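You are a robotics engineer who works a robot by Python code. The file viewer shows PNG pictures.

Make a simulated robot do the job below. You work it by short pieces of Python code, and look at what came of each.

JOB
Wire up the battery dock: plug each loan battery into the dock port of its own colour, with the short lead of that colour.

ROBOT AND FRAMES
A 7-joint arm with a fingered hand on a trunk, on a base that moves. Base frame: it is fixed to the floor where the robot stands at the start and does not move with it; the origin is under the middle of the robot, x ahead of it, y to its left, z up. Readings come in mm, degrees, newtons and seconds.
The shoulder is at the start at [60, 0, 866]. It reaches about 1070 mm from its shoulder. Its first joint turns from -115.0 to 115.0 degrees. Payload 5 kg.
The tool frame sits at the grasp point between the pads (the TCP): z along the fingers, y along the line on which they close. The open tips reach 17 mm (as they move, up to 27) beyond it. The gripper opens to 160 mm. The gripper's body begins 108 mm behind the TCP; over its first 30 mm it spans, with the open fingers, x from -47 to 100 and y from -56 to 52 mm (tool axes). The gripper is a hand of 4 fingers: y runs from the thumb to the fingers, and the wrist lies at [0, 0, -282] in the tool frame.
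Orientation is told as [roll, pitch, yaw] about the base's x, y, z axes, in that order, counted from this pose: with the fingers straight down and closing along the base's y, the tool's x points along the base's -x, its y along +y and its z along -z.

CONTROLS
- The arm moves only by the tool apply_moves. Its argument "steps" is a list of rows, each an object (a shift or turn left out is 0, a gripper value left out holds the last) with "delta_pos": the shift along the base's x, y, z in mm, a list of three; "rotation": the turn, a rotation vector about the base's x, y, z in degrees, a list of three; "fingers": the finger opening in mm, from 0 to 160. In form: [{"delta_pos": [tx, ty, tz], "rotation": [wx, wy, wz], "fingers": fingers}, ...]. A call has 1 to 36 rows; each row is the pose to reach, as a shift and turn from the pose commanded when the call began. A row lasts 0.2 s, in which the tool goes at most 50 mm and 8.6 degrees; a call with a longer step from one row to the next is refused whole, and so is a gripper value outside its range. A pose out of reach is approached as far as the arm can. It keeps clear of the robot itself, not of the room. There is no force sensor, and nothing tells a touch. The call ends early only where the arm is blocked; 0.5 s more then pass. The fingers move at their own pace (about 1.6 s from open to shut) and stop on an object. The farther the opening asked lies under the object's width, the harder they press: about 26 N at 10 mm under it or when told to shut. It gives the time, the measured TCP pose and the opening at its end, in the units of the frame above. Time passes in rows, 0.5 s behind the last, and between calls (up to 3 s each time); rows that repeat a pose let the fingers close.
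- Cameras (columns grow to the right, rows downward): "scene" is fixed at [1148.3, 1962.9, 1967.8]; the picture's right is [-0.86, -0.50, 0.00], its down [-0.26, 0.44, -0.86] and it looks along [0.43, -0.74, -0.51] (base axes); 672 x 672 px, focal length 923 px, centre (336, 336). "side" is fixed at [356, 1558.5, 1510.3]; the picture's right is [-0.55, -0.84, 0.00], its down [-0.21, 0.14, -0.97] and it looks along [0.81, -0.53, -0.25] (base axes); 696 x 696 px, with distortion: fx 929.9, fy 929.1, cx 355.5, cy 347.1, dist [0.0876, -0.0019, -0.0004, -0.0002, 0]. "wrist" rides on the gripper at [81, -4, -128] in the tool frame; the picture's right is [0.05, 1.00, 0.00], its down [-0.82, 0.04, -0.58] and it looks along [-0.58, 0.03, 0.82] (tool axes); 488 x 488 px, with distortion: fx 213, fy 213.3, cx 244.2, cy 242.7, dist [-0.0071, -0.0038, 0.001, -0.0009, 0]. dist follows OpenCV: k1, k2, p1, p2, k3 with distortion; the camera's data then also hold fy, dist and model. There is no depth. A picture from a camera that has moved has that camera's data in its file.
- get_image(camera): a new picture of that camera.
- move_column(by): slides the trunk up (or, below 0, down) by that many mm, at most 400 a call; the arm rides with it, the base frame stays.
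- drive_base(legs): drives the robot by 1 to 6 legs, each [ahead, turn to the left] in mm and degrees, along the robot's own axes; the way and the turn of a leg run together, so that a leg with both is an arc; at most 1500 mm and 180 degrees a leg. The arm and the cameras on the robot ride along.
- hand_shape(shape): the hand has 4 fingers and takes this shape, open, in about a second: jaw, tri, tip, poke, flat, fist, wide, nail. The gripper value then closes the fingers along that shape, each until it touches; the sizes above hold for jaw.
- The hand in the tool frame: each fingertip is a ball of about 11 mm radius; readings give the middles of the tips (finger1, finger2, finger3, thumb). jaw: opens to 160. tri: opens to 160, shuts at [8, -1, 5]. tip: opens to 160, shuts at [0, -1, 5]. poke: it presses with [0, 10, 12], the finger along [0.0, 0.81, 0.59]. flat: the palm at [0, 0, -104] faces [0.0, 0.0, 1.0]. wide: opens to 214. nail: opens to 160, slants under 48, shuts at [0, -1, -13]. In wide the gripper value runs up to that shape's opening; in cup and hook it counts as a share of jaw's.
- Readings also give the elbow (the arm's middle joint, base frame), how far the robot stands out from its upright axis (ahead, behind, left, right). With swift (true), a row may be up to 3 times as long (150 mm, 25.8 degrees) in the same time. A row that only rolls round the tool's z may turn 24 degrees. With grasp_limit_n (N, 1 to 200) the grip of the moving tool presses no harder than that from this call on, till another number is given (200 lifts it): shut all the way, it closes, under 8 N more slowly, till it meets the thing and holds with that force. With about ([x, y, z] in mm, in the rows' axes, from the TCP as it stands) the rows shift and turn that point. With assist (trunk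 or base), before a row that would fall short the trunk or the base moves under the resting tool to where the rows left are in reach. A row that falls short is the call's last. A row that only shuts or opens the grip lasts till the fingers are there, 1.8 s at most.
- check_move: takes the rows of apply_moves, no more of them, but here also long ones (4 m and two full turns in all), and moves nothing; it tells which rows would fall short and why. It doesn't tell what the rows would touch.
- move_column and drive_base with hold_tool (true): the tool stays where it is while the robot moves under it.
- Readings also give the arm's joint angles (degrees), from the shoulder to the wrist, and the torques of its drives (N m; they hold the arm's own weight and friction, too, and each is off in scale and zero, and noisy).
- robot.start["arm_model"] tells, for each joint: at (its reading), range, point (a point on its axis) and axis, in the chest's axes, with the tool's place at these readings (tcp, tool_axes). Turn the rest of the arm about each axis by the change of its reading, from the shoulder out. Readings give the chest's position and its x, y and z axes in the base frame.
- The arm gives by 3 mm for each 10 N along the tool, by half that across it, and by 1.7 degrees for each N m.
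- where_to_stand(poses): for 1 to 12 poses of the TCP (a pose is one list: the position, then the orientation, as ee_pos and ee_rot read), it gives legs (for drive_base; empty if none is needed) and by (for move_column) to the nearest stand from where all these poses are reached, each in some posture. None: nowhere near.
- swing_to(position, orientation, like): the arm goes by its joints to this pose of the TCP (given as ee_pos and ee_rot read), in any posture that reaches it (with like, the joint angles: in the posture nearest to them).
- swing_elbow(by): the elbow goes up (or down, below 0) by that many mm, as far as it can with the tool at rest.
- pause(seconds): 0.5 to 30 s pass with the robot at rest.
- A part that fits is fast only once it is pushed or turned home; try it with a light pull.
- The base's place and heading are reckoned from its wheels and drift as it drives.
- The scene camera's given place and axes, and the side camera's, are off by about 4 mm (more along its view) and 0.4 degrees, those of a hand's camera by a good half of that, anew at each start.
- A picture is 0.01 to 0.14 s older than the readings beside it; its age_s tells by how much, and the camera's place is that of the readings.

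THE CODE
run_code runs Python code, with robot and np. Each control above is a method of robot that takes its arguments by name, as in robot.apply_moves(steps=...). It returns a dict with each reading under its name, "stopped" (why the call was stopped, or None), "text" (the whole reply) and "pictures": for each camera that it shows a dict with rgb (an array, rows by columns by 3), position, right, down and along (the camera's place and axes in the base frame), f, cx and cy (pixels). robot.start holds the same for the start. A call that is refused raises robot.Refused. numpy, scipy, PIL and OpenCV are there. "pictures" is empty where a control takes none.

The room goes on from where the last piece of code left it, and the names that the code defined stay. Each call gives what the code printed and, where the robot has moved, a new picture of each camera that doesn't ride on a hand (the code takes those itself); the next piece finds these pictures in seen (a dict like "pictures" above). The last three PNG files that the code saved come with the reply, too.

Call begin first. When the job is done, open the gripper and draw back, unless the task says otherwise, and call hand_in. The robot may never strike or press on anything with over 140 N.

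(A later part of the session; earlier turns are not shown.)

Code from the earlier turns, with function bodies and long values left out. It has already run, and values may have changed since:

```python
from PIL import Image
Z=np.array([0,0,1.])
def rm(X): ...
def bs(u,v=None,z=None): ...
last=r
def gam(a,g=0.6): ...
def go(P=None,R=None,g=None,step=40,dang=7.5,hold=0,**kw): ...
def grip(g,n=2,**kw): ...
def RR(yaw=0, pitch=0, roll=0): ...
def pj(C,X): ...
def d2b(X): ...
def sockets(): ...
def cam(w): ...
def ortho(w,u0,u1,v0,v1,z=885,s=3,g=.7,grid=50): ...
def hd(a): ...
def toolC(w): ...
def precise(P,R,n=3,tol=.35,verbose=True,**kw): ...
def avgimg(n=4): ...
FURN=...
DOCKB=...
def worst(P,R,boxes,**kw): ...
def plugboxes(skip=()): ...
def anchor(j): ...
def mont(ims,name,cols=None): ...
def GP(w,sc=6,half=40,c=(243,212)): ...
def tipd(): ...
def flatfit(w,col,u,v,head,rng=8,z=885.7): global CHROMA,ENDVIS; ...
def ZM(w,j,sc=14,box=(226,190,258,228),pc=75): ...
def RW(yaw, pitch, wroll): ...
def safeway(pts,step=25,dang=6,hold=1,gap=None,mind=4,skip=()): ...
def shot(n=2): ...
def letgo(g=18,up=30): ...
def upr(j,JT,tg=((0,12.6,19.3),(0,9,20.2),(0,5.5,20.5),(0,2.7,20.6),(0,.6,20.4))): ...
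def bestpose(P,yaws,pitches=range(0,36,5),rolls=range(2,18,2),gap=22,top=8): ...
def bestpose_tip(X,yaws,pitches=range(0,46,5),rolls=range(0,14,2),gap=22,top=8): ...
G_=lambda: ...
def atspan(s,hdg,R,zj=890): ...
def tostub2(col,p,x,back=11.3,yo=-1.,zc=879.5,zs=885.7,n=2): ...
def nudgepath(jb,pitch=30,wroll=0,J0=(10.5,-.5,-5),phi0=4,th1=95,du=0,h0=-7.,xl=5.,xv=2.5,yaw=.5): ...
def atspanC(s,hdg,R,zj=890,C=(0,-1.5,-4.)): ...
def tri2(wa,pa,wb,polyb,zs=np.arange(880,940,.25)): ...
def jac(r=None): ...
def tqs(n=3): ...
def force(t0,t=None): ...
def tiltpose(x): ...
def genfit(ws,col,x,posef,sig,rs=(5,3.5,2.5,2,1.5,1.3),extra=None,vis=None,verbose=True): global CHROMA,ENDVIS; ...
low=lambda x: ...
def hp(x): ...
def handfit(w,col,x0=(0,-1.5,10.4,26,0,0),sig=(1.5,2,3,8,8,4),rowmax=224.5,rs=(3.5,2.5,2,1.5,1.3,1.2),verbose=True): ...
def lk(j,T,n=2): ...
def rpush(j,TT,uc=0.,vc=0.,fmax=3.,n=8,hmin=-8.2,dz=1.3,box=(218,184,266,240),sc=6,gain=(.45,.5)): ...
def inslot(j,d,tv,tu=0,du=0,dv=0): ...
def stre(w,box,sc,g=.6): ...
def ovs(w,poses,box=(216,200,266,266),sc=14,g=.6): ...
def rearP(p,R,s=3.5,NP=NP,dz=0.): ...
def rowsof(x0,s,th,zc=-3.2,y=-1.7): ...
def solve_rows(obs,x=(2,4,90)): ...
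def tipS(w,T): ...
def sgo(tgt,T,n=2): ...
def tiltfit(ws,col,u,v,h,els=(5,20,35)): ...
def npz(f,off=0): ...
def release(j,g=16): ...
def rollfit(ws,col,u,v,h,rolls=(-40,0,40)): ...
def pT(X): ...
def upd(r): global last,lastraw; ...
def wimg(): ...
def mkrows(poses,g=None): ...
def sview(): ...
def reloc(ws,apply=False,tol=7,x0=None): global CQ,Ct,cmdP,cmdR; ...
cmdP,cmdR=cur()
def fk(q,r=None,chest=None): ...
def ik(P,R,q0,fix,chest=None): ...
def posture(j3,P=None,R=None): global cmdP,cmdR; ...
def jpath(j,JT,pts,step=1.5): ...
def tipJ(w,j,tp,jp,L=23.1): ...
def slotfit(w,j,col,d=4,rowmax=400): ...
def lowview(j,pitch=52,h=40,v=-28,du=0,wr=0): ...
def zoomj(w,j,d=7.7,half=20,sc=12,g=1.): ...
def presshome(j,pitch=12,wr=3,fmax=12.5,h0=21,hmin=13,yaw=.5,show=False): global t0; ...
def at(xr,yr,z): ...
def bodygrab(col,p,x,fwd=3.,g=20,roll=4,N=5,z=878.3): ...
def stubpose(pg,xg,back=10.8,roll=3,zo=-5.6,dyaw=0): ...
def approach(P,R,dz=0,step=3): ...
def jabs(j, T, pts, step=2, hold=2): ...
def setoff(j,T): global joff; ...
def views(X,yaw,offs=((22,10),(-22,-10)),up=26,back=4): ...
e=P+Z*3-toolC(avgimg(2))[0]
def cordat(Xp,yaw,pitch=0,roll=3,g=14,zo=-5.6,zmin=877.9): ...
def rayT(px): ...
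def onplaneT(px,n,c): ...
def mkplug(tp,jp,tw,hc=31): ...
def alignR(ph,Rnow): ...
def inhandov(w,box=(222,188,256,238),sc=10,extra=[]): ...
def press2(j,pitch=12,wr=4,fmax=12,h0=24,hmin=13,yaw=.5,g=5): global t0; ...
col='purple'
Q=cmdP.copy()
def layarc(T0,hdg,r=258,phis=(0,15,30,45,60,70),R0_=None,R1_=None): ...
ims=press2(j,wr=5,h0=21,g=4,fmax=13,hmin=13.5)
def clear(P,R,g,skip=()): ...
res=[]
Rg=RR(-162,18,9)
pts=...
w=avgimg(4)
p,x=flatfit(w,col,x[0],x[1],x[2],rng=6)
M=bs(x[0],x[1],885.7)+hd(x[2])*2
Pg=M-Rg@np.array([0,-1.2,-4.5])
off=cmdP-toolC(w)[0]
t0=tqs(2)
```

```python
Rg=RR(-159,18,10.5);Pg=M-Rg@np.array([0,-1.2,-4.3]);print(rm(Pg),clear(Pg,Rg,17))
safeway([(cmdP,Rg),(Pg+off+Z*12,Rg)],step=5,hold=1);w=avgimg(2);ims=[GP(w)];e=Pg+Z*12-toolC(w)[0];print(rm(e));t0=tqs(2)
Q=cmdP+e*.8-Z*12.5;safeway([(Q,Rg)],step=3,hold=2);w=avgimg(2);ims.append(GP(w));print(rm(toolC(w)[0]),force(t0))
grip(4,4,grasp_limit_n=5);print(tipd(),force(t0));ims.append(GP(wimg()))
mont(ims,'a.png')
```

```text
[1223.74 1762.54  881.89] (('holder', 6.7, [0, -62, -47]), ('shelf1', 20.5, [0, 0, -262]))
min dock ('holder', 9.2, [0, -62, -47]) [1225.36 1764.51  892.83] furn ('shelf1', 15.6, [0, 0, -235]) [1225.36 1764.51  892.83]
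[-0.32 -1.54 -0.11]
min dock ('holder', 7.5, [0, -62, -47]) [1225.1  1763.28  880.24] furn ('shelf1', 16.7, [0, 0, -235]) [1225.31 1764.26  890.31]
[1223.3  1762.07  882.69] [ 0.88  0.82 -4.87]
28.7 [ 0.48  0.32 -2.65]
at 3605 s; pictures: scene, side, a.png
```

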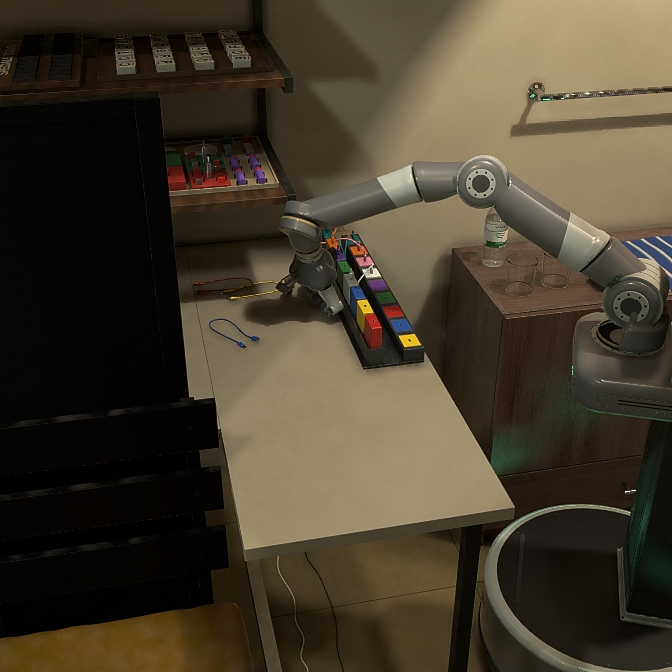

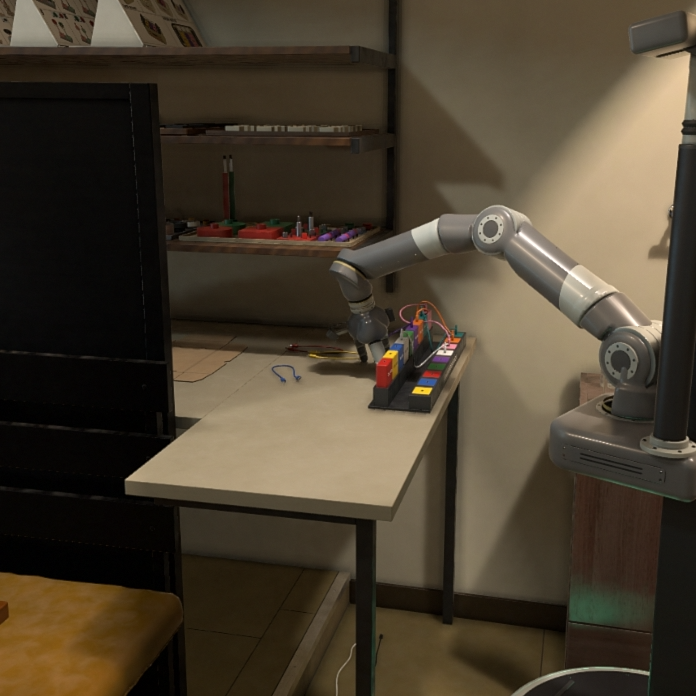

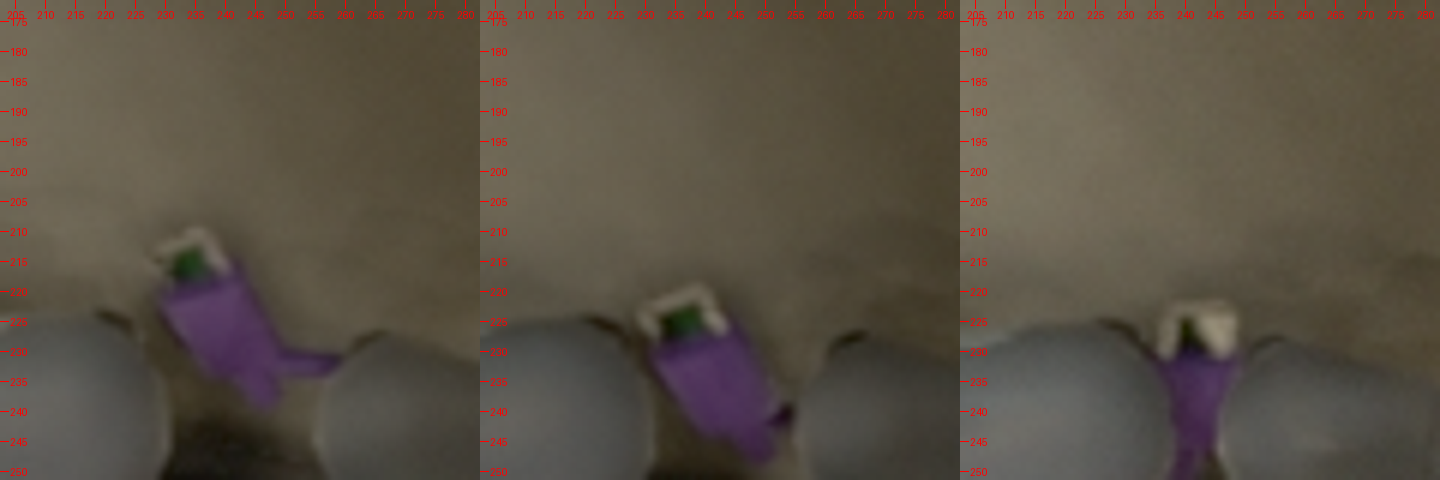

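```python
An=anchor(14);Cj=(-9.5,-1.2,-5.)
Rs=RR(-120,0,9)
P1=atspanC(245,151,Rs,zj=895,C=Cj);print(rm(P1))
safeway([(cmdP+Z*8+hd(130)*6,cmdR),(bs(1180,1795,896),RR(-145,12,10)),(P1,Rs)],step=8,dang=3,hold=2)
w=avgimg(2);print(tipd())
mont([GP(w),np.array(Image.fromarray(gam(w['rgb'],.8)))],'a.png')
```

```text
[1100.09 1822.89  890.25]
min dock ('holder', 10.1, [0, -61, -47]) [1223.18 1765.58  884.24] furn ('shelf1', 20.7, [0, 0, -262]) [1223.18 1765.58  884.24]
26.9
at 3610 s; pictures: scene, side, a.png
```

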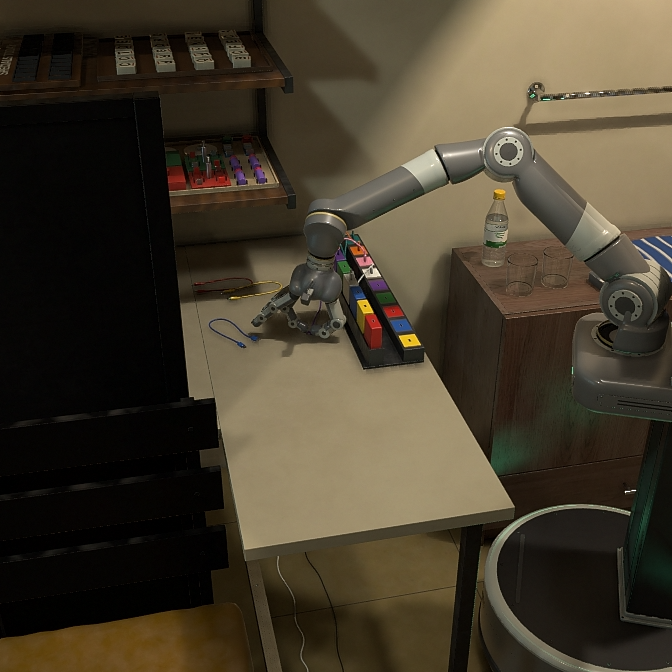

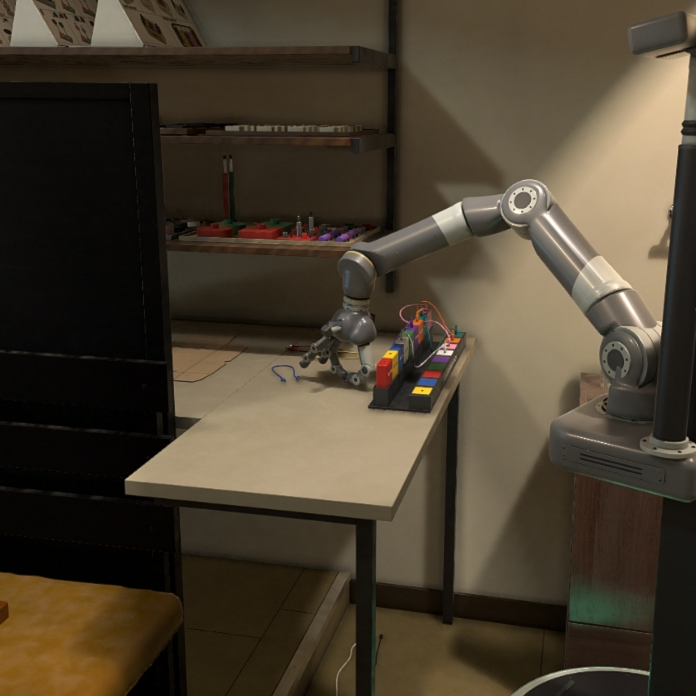

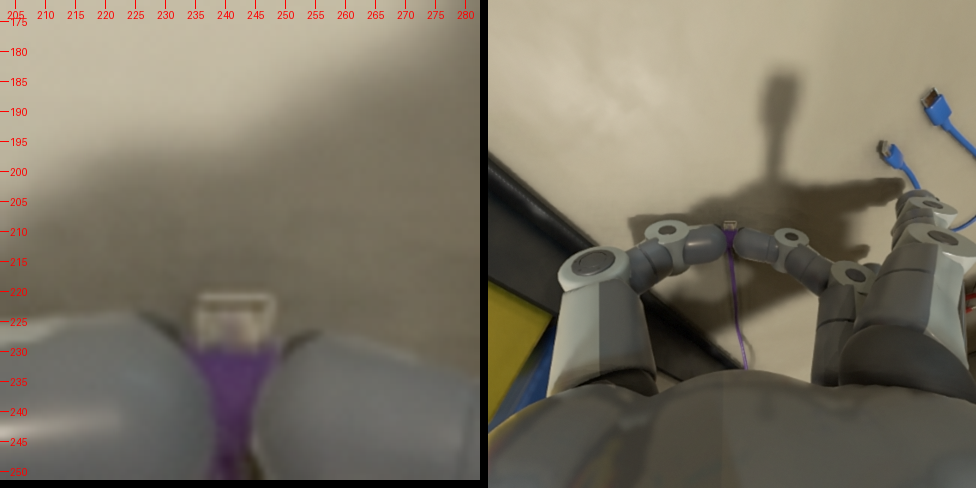

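```python
Q=cmdP.copy();Q[2]=880.4;go(Q,step=3,hold=1);grip(7,3,grasp_limit_n=200);grip(16,3);go(cmdP+Z*22,step=6,hold=1)
M0=rm(cmdP)[:2]
ws=views(bs(M0[0]+9,M0[1]-5,885),-120,offs=((0,10),(0,1)))
p,x=rollfit(ws,col,M0[0],M0[1],150)
Jw=p[0]-15.4*p[1][:,0];print('J',rm(Jw),np.linalg.norm(Jw-An))
def showfit(ws,p,Jw,r=30):
    ims=[]
    for w in ws:
        c=np.round(pj(cam(w),Jw)).astype(int);ims.append(ovs(w,[p],box=(c[0]-24,c[1]-32,c[0]+24,c[1]+28),sc=10))
    q=rm(Jw);ims.append(ortho(ws[-1],q[0]-r,q[0]+r,q[1]-r,q[1]+r,z=884.5,s=10,grid=10));mont(ims,'a.png')
showfit(ws,p,Jw)
```

```text
min dock ('bats', 19.0, [0, -62, -47]) [1112.55 1815.89  911.  ] furn ('shelf1', 83.5, [0, 0, -235]) [1112.55 1815.89  911.  ]
min dock ('bats', 20.7, [0, -62, -47]) [1112.55 1815.89  911.  ] furn ('shelf1', 59.7, [0, 0, -235]) [1112.55 1815.89  911.  ]
fit [1104.4  1822.14  887.07  137.55    0.    -39.72] 36.1
fit [1103.72 1823.16  886.15  135.14    0.     12.27] 37.7
fit [1104.08 1822.75  886.53  135.88   -0.     22.97] 42.6
J [1109.6  1817.38  886.53] 247.25072967845395
at 3617 s; pictures: scene, side, a.png
```

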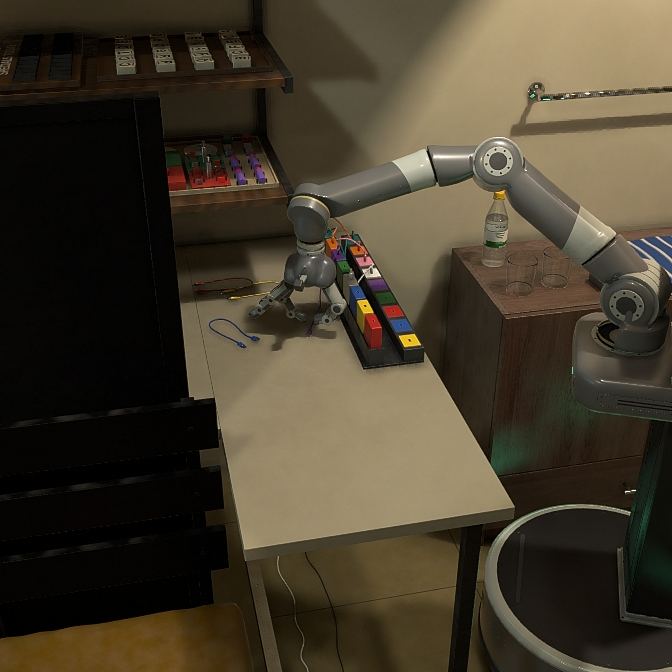

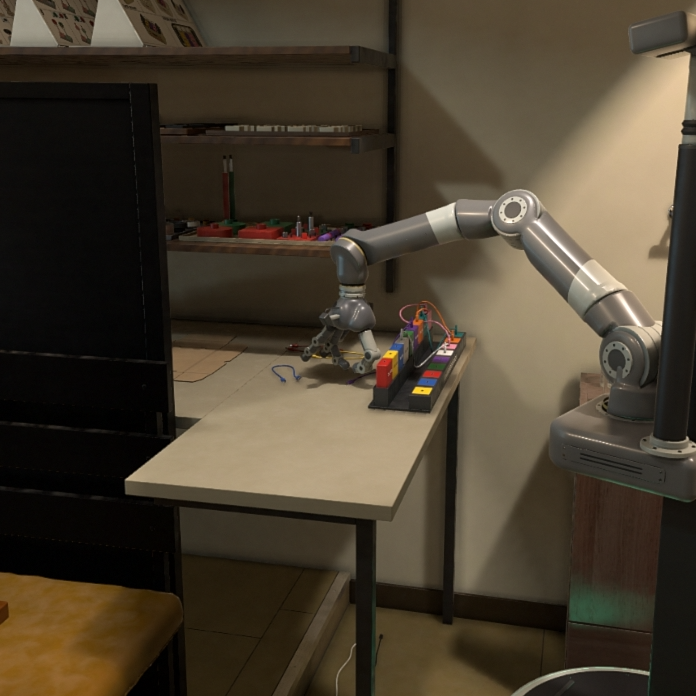

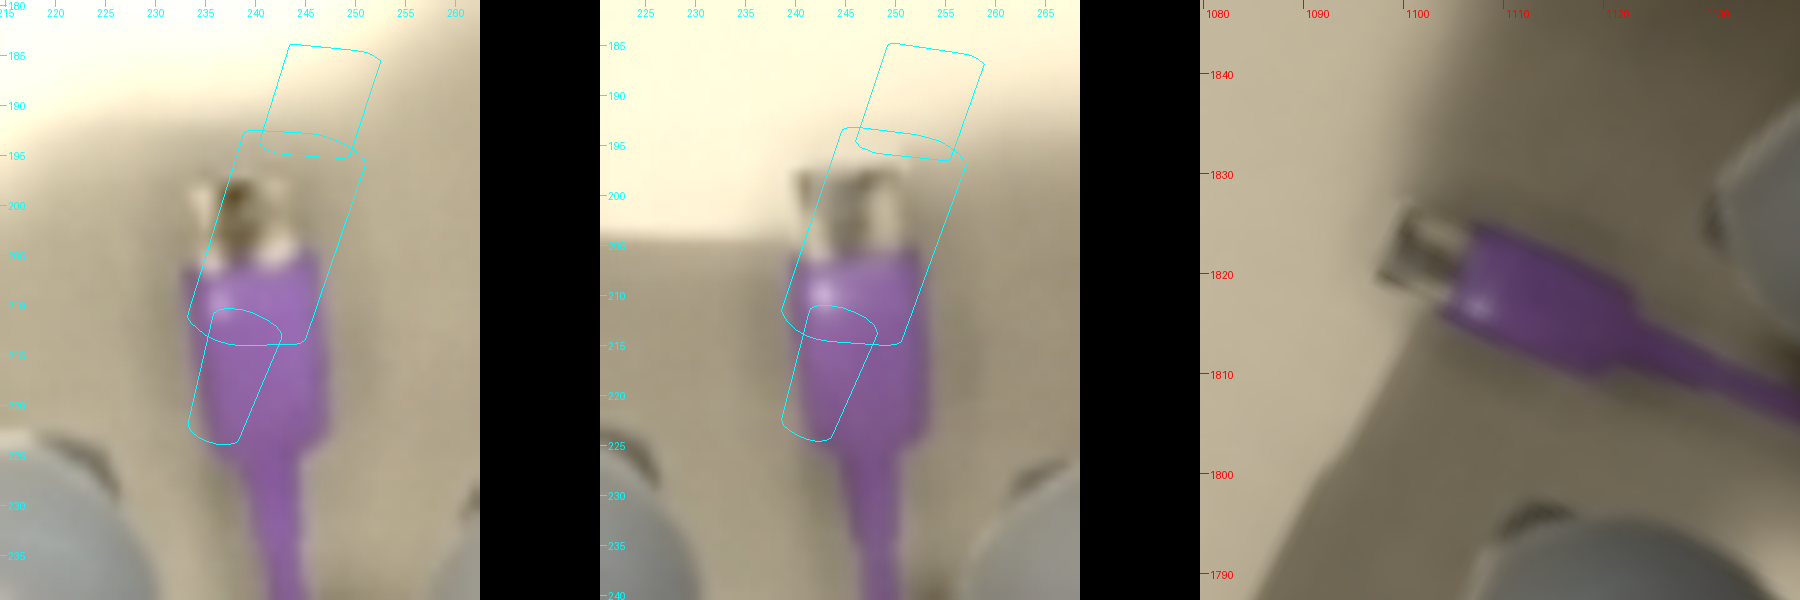

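```python
p,x=rollfit(ws,col,1112,1817,157,rolls=(0,))
Jw=p[0]-15.4*p[1][:,0];print('J',rm(Jw),np.linalg.norm(Jw-An))
Xp=Jw-hd(x[3])*13.4;Xp[2]=884.5
w=cordat(Xp,x[3]-270)
p2,x2=flatfit(w,col,x[0],x[1],x[3],rng=3);Pm,Rm=toolC(w);print('J in tool',Rm.T@(p2[0]-15.4*p2[1][:,0]-Pm))
c=np.round(pj(cam(ws[1]),Jw)).astype(int)
mont([ovs(ws[1],[p],box=(c[0]-24,c[1]-32,c[0]+24,c[1]+28),sc=8),GP(w)],'a.png')
```

```text
fit [1112.92 1817.21  885.84  157.35   -0.07    3.88] 92.1
J [1120.03 1814.25  885.83] 238.1139617032123
min dock ('bats', 14.7, [0, -62, -47]) [1133.66 1811.07  894.32] furn ('shelf1', 43.7, [0, 0, -235]) [1133.66 1811.07  894.32]
min dock ('holder', 11.6, [0, -62, -47]) [1133.66 1811.07  883.32] furn ('shelf1', 43.9, [0, 0, -262]) [1133.66 1811.07  891.57]
[1132.86 1810.28  880.14] pinch pt [-0.02 -1.03 -4.43] J [13.38 -0.88 -5.73]
coarse 1.0 [1114.28 1818.68  885.7 ] 152.34909445319892
flat [1113.6  1817.32  158.33] 68.3
J in tool [12.8  -0.4  -5.57]
at 3622 s; pictures: scene, side, a.png
```

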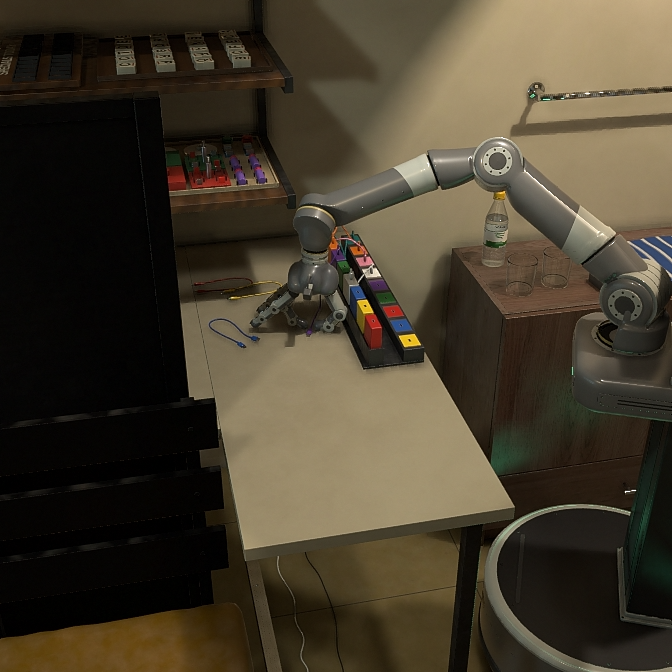

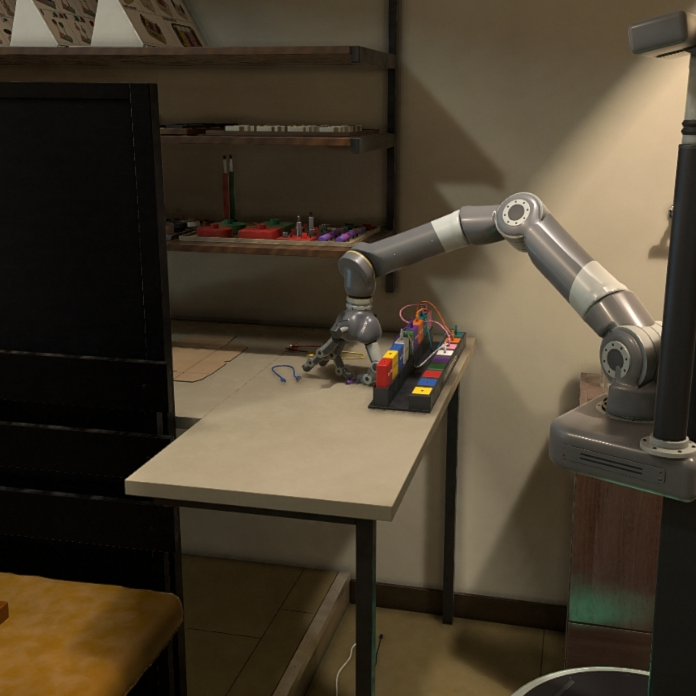

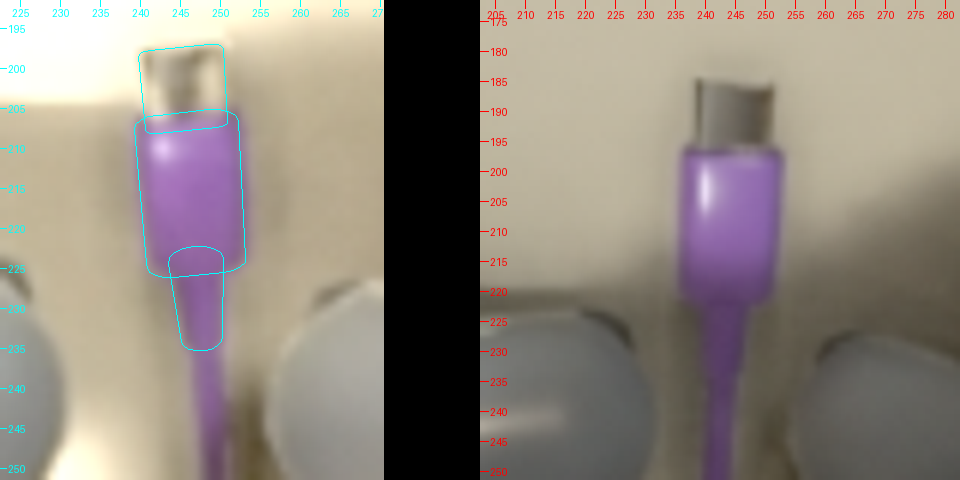

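```python
def pinchnow(back=.7,lift=40):
    d=-cmdR[:,0]*back;d[2]=0;Q=cmdP.copy()
    if abs(back)>.2: go(Q+Z*3+d,step=3,hold=1);go(Q+d,step=3,hold=1)
    w=avgimg(2);ims=[GP(w)]
    grip(0,4,grasp_limit_n=5);ims.append(GP(wimg()));print('shut',tipd())
    go(cmdP+Z*lift,step=5,hold=2);ims.append(GP(wimg()));print(tipd());mont(ims,'a.png')
pinchnow(.8)
```

```text
shut 20.5
20.5
at 3628 s; pictures: scene, side, a.png
```

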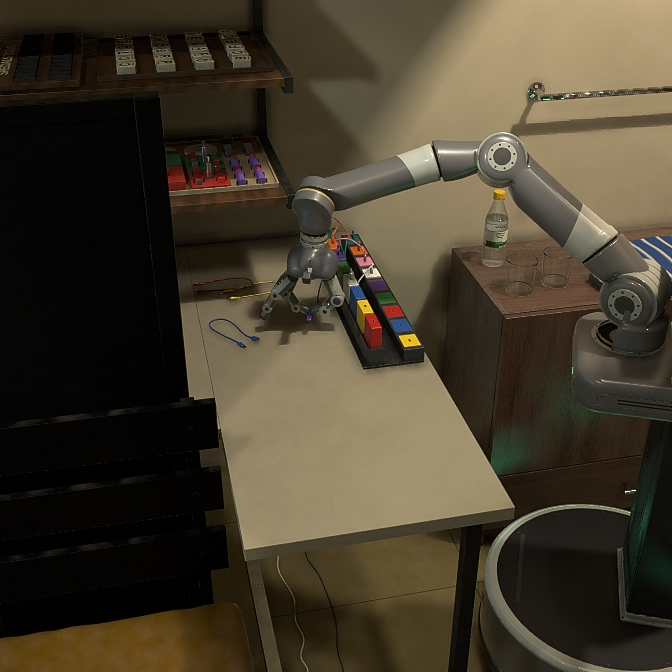

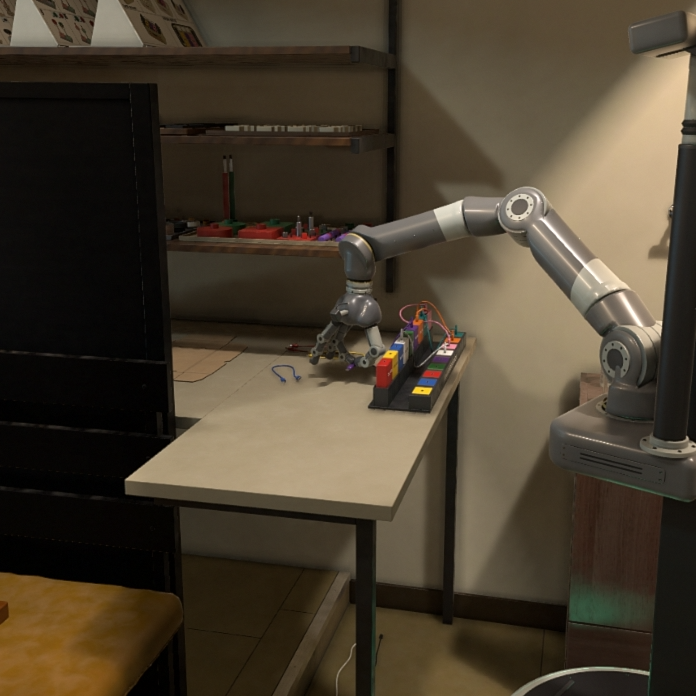

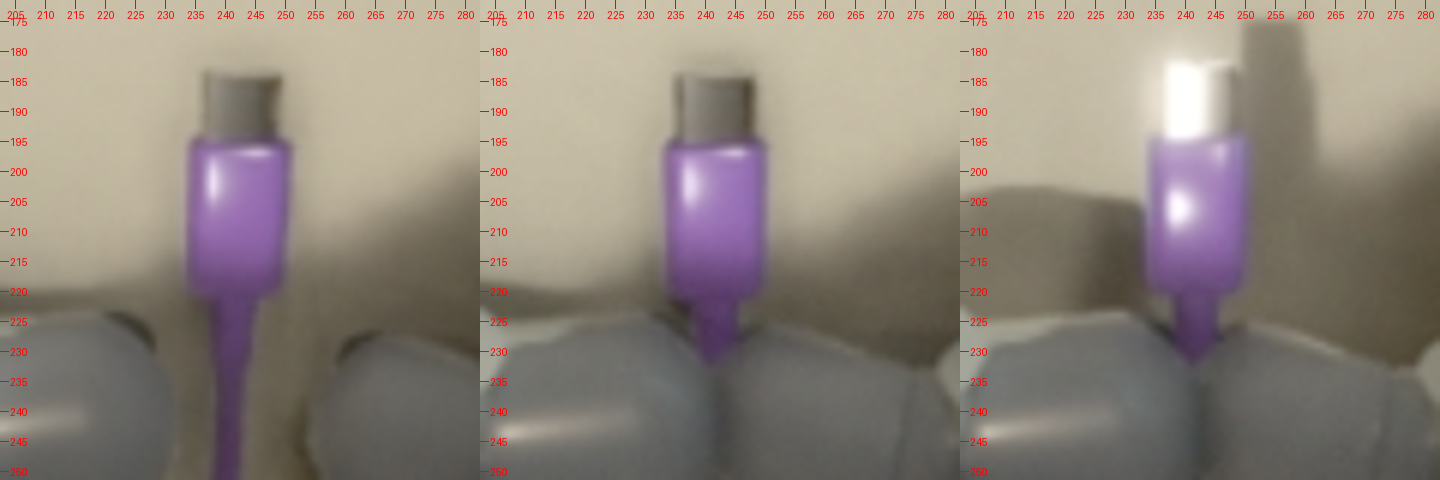

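```python
Rn,npose,th0,th1=nudgepath(11,30,3,J0=(13.3,-.7,-5.3))
P0=npose(th0,0,6);print(rm(P0),np.linalg.norm(P0-An))
for f in (0,.3,.6,.9):print(clear(npose(th0+(th1-th0)*f,f),Rn,0))
safeway([(bs(1125,1805,985),RR(-112,0,4)),(bs(1125,1800,1010),RR(-60,12,4)),(bs(1115,1795,1010),Rn),(P0,Rn)],step=12,dang=6,hold=2)
w=precise(P0,Rn);noff=cmdP-P0;print(last['joint angles'],tipd())
mont([GP(w),np.array(Image.fromarray(gam(w['rgb'],.8)))],'a.png')
```

```text
[1103.49 1759.17  988.71] 205.57899754792174
(('bats', -5.7, [30, 100, 4]), ('shelf1', 116.8, [-20, -26, -125]))
(('bats', -9.7, [30, 100, 4]), ('shelf1', 119.7, [-20, -26, -125]))
(('bats', -4.6, [30, 100, 4]), ('shelf1', 124.6, [-20, -26, -125]))
(('bats', -1.8, [30, 100, 4]), ('shelf1', 130.6, [-20, -26, -125]))
min dock ('bats', -3.1, [30, 92, -11]) [1103.49 1759.17  988.71] furn ('shelf1', 44.7, [0, 0, -235]) [1132.44 1810.92  929.08]
Traceback (most recent call last):
  File "code551", line 4, in <module>
    safeway([(bs(1125,1805,985),RR(-112,0,4)),(bs(1125,1800,1010),RR(-60,12,4)),(bs(1115,1795,1010),Rn),(P0,Rn)],step=12,dang=6,hold=2)
    ~~~~~~~^^^^^^^^^^^^^^^^^^^^^^^^^^^^^^^^^^^^^^^^^^^^^^^^^^^^^^^^^^^^^^^^^^^^^^^^^^^^^^^^^^^^^^^^^^^^^^^^^^^^^^^^^^^^^^^^^^^^^^^^^^^^
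  File "code237", line 8, in safeway
    if ds[i][1]<mind or df[k][1]<8: raise RuntimeError('not clear')
                                    ^^^^^^^^^^^^^^^^^^^^^^^^^^^^^^^
RuntimeError: not clear
at 3628 s; pictures: none, as the robot has not moved
```

```python
Rn,npose,th0,th1=nudgepath(11,30,9,J0=(13.3,-.7,-5.3),yaw=-5)
P0=npose(th0,0,6);print(rm(P0),np.linalg.norm(P0-An))
for f in (0,.3,.6,.9):print(clear(npose(th0+(th1-th0)*f,f),Rn,0))
safeway([(bs(1125,1805,985),RR(-112,0,4)),(bs(1125,1800,1010),RR(-60,12,4)),(bs(1115,1795,1010),Rn),(P0,Rn)],step=12,dang=6,hold=2)
w=precise(P0,Rn);noff=cmdP-P0;print(last['joint angles'],tipd())
mont([GP(w),np.array(Image.fromarray(gam(w['rgb'],.8)))],'a.png')
```

```text
[1105.06 1759.18  988.56] 204.07036948903036
(('bats', 4.9, [30, 100, 4]), ('shelf1', 114.0, [-20, -26, -125]))
(('bats', 4.2, [30, 100, 4]), ('shelf1', 116.9, [-20, -26, -125]))
(('bats', 6.2, [30, 100, 4]), ('shelf1', 121.8, [-20, -26, -125]))
(('bats', 8.9, [30, 100, 4]), ('shelf1', 128.0, [-20, -26, -125]))
min dock ('bats', 10.1, [30, 92, -11]) [1105.06 1759.18  988.56] furn ('shelf1', 44.7, [0, 0, -235]) [1132.44 1810.92  929.08]
 prec (1, 1) [1.3  0.55 0.15] [ 0.17  0.01 -0.42]
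 prec (1, 3) [-0.03 -0.06 -0.29] [0.17 0.03 0.04]
[62.7, 45.2, 75.5, 101.7, -51.5, 48.7, -99.3] 20.5
at 3636 s; pictures: scene, side, a.png
```

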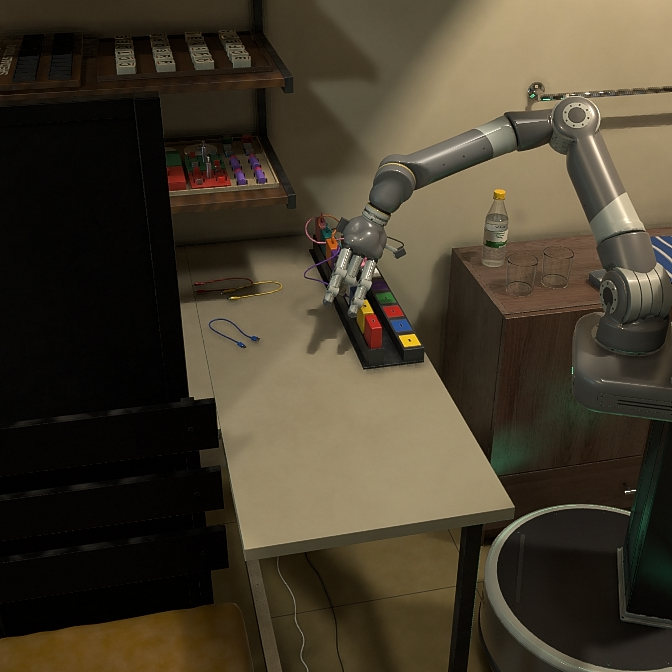

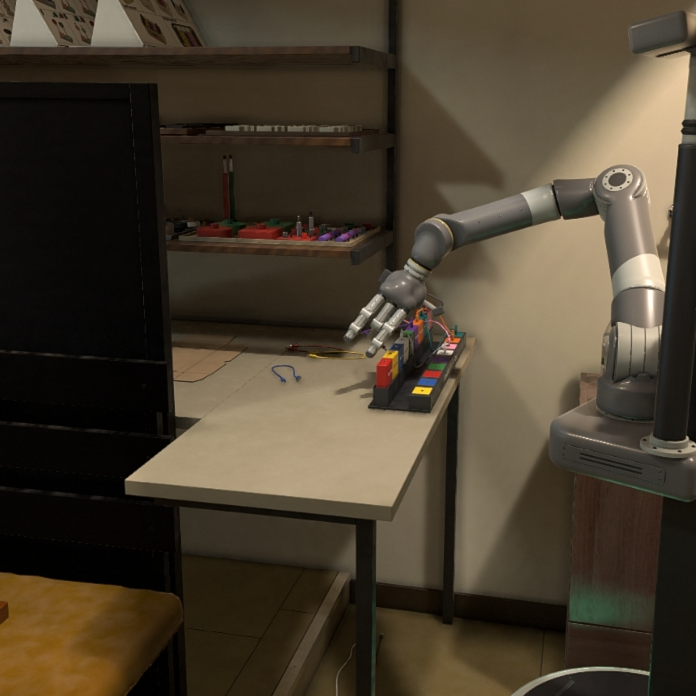

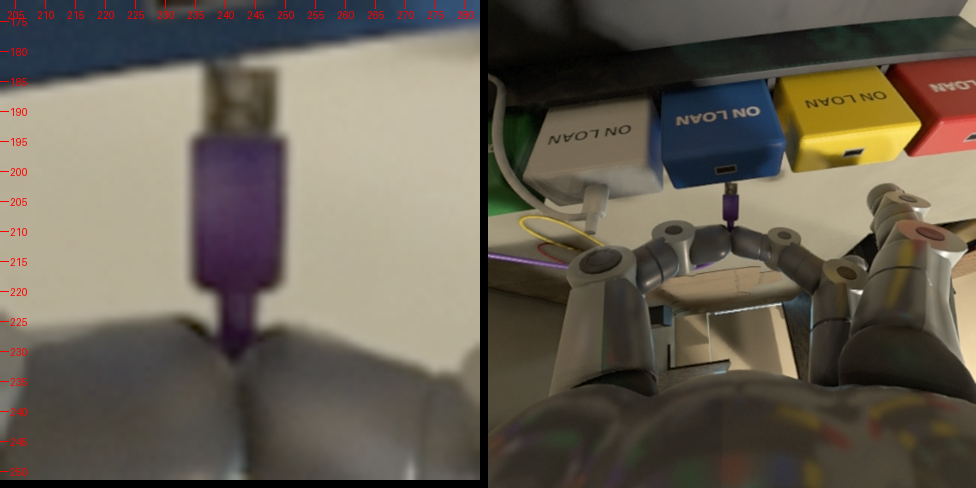

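```python
t0=tqs(2);ims=[]
for f in (0,.15,.3,.45):
    Pq=npz(f);print(f,worst(Pq,Rn,{k:v for k,v in plugboxes().items()},gap=2,shut=True,shape='nail'))
    go(Pq,step=2,hold=1);w=wimg();print(tipd(),force(t0));ims.append(GP(w,5))
go(npz(.45,12),step=3,hold=2);w=avgimg(2);ims.append(GP(w,5));print(tipd())
mont(ims,'a.png')
```

```text
0 ('plug12', 11.2, [0, -61, -47])
20.5 [-0.25  0.18 -0.39]
0.15 ('plug12', 13.0, [0, -47, -30])
20.5 [-0.37  0.53 -0.67]
0.3 ('plug12', 12.4, [0, -47, -30])
20.5 [-0.4   0.25 -0.78]
0.45 ('plug12', 12.0, [0, -47, -30])
20.5 [-0.15  0.4  -0.8 ]
20.5
at 3644 s; pictures: scene, side, a.png
```

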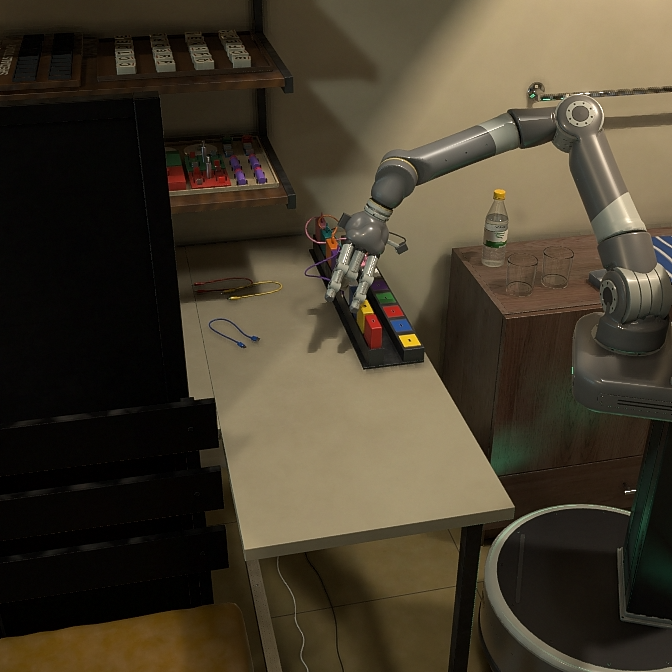

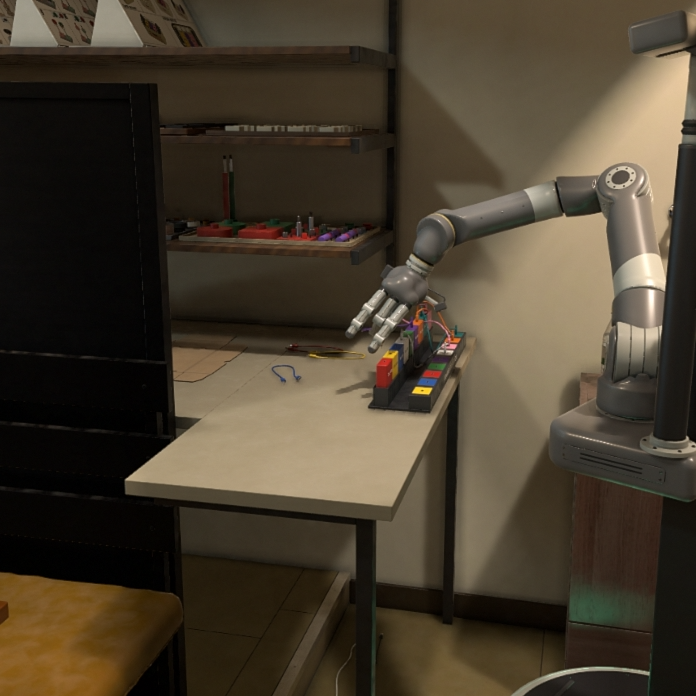

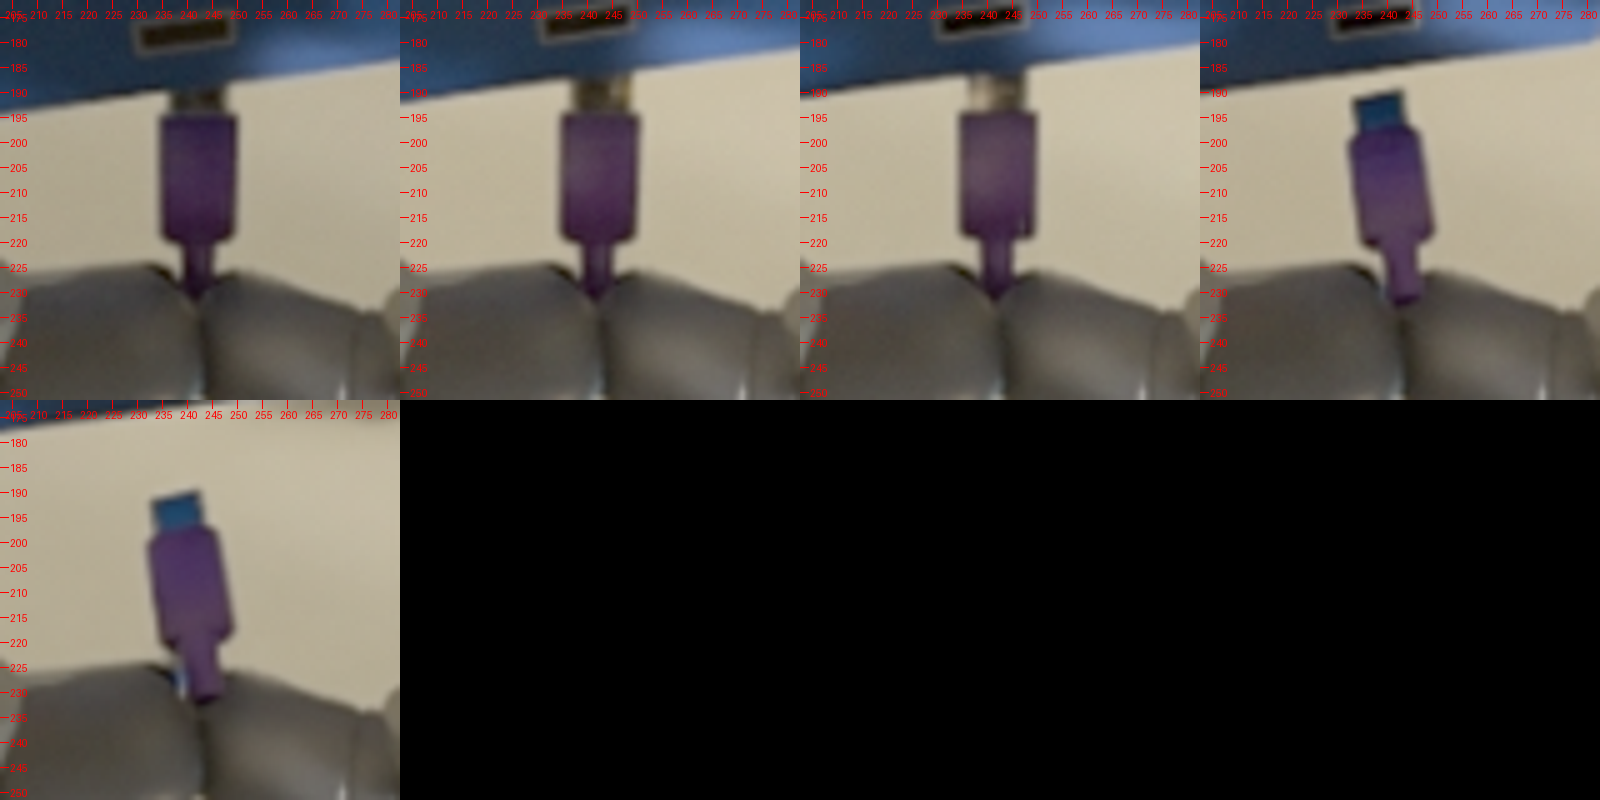

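```python
j=4;JT=np.array([13.2,-.5,-4.2]);Rh=RW(.5,22,10)
for h in (21,9):
    for wr in (6,8,10,12):
        R_=RW(.5,22,wr);print(h,wr,clear(d2b(sockets()[j]+[0,0,h])-R_@JT,R_,0,skip=(j,))[0])
P=d2b(sockets()[j]+[0,-8,45])-Rh@JT
safeway([(bs(1125,1770,1050),Rn),(bs(1190,1725,1085),Rh),(bs(1225,1650,1070),Rh),(bs(1236,1622,1010),Rh),(P,Rh)],step=12,dang=4,hold=2,skip=(j,))
setoff(j,JT);w=shot(3);print(tipd(),last['joint angles'])
mont([GP(w),np.array(Image.fromarray(gam(w['rgb'],.8)))],'a.png')
```

```text
21 6 ('bar', 6.4, [30, 100, 4])
21 8 ('bar', 9.9, [30, 100, 4])
21 10 ('plug5', 12.3, [0, -47, -30])
21 12 ('plug5', 10.4, [0, -47, -30])
9 6 ('bar', -5.6, [30, 100, 4])
9 8 ('bar', -2.1, [30, 100, 4])
9 10 ('bar', 1.4, [30, 100, 4])
9 12 ('plug5', 0.2, [0, -47, -30])
min dock ('bats', 22.3, [30, 100, 4]) [1110.11 1759.2  1008.66] furn ('shelf1', 80.7, [-52, 0, -137]) [1173.75 1736.25 1076.25]
joff [0.7  0.13 0.45] [-0.69 -8.13 44.57]
20.5 [76.6, 51.9, 75.5, 94.3, -52.2, 68.9, -132.3]
at 3651 s; pictures: scene, side, a.png
```

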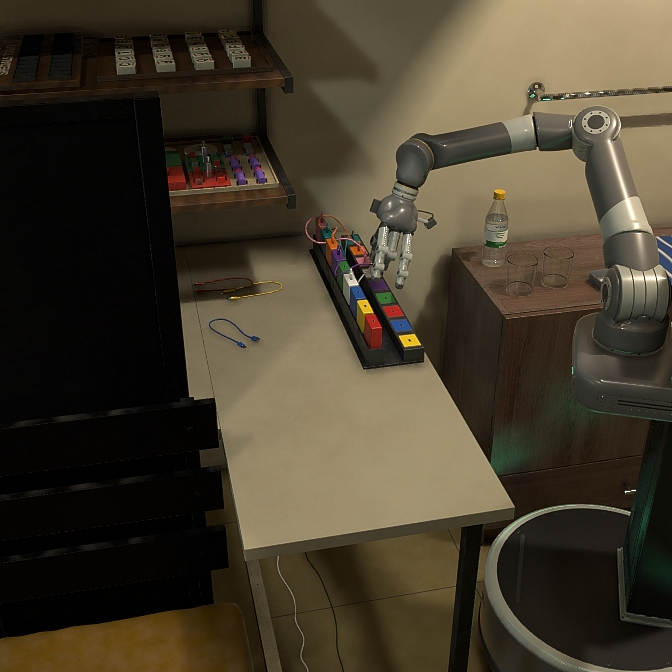

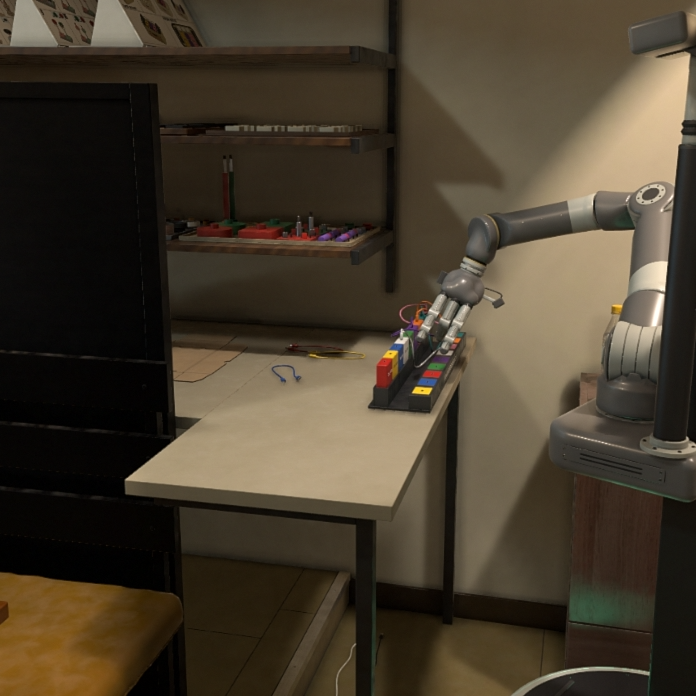

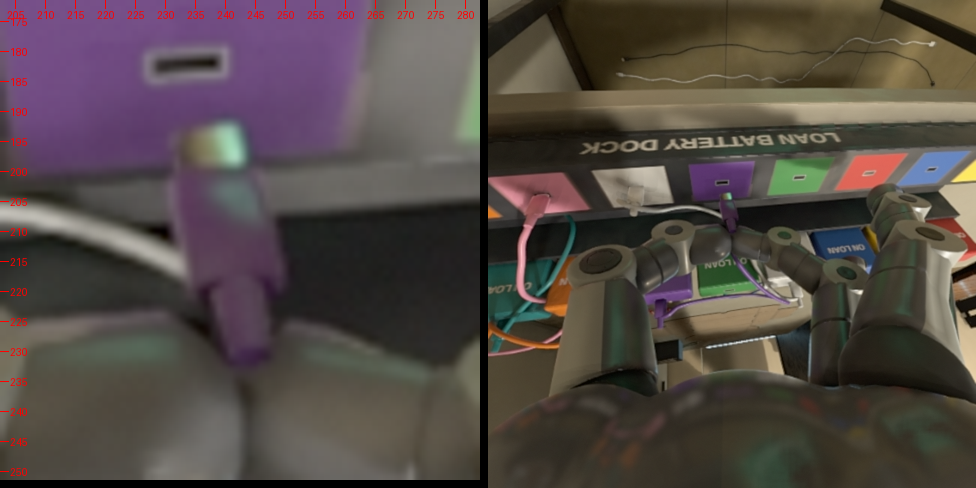

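```python
w,t_=jabs(j,JT,[(0,-14,27)]);print(t_);setoff(j,JT);t0=tqs(2);ims=[ZM(w,j,9,(222,176,266,234),pc=85)]
for q in [[(0,-12,23.5),(0,-8,22.3),(0,-3,20.6)],[(0,3,20.3),(0,7,20.6)],[(0,9,21)]]:
    w,t_=jabs(j,JT,q);print(t_,tipd(),force(t0));ims.append(ZM(w,j,9,(222,176,266,234),pc=85))
mont(ims,'a.png')
```

```text
[ -0.07 -14.67  27.13]
joff [0.68 0.83 0.31] [  0.01 -14.7   27.14]
[ 0.12 -2.57 21.1 ] 20.5 [ 0.26  0.1  -0.05]
[ 0.23  6.5  21.  ] 20.5 [ 0.2  -0.02  0.42]
[-0.18  8.37 21.07] 20.5 [ 0.12 -0.44  0.82]
at 3659 s; pictures: scene, side, a.png
```

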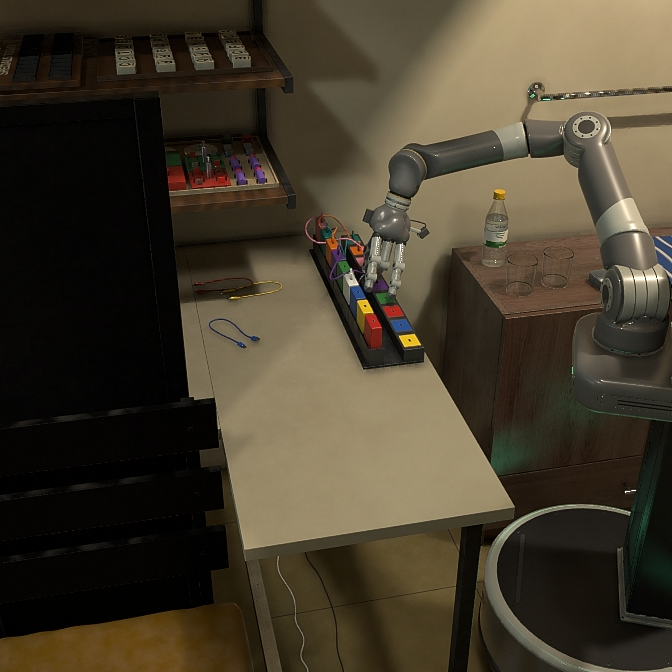

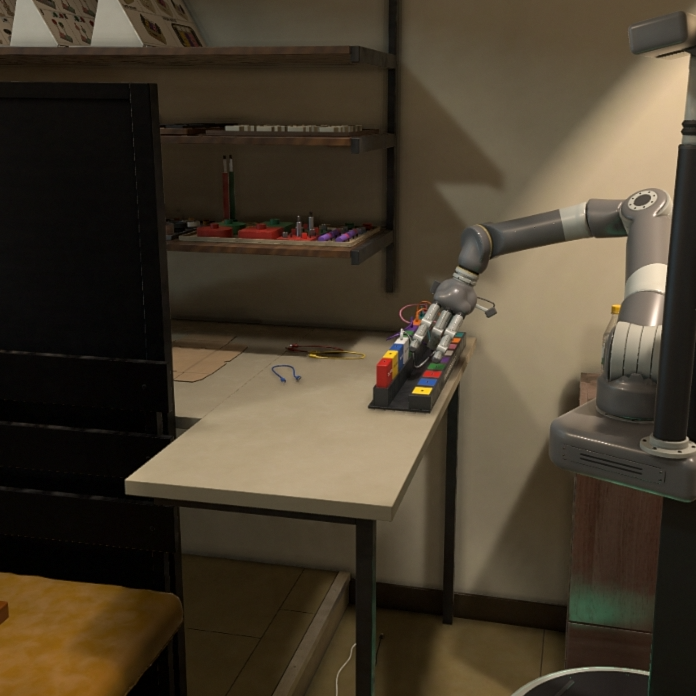

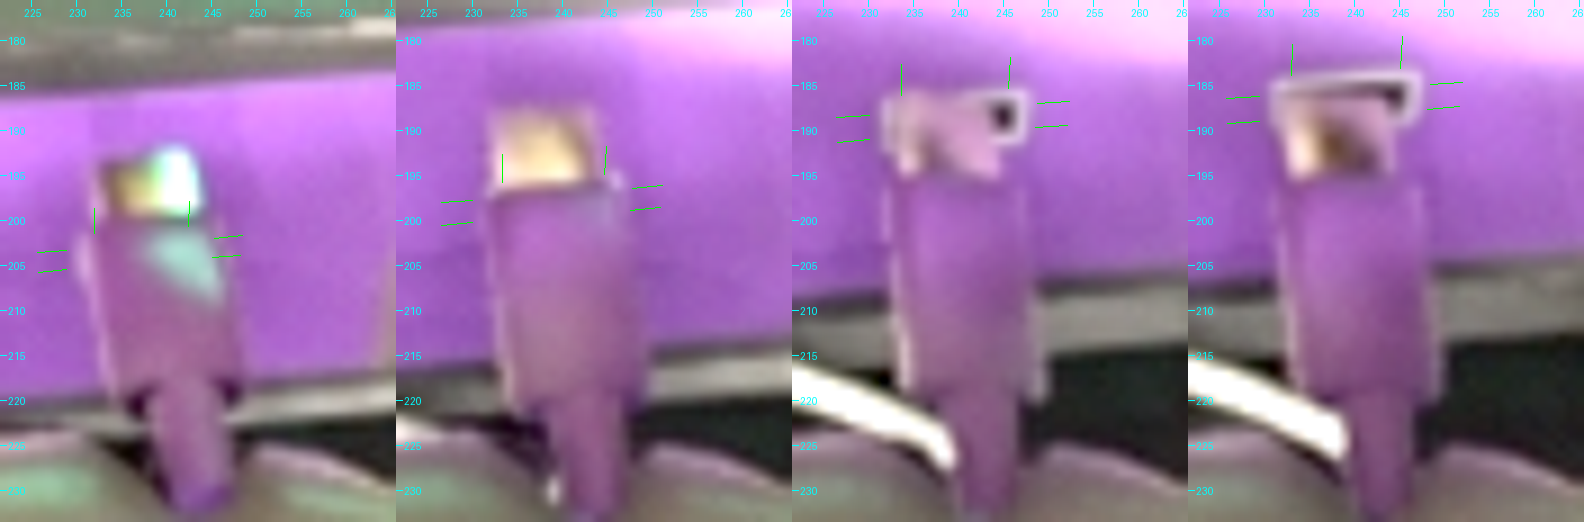

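```python
ims=[]
for q in [[(-.9,6,26),(-.9,-13,26),(-.9,-12,23.3),(-.9,-7,21.5),(-.9,-1,18.5),(-.9,5,17.5)],[(-.9,7,20)],[(-.9,9,20.8)]]:
    w,t_=jabs(j,JT,q);print(t_,tipd(),force(t0));ims.append(ZM(w,j,10,(222,176,266,234),pc=85))
mont(ims,'a.png')
```

```text
[-0.79  5.9  18.2 ] 20.5 [0.39 0.1  0.23]
[-1.49  7.04 20.17] 20.5 [0.25 0.06 0.01]
[-1.96  8.96 21.66] 20.5 [ 0.24 -0.24  1.11]
at 3667 s; pictures: scene, side, a.png
```

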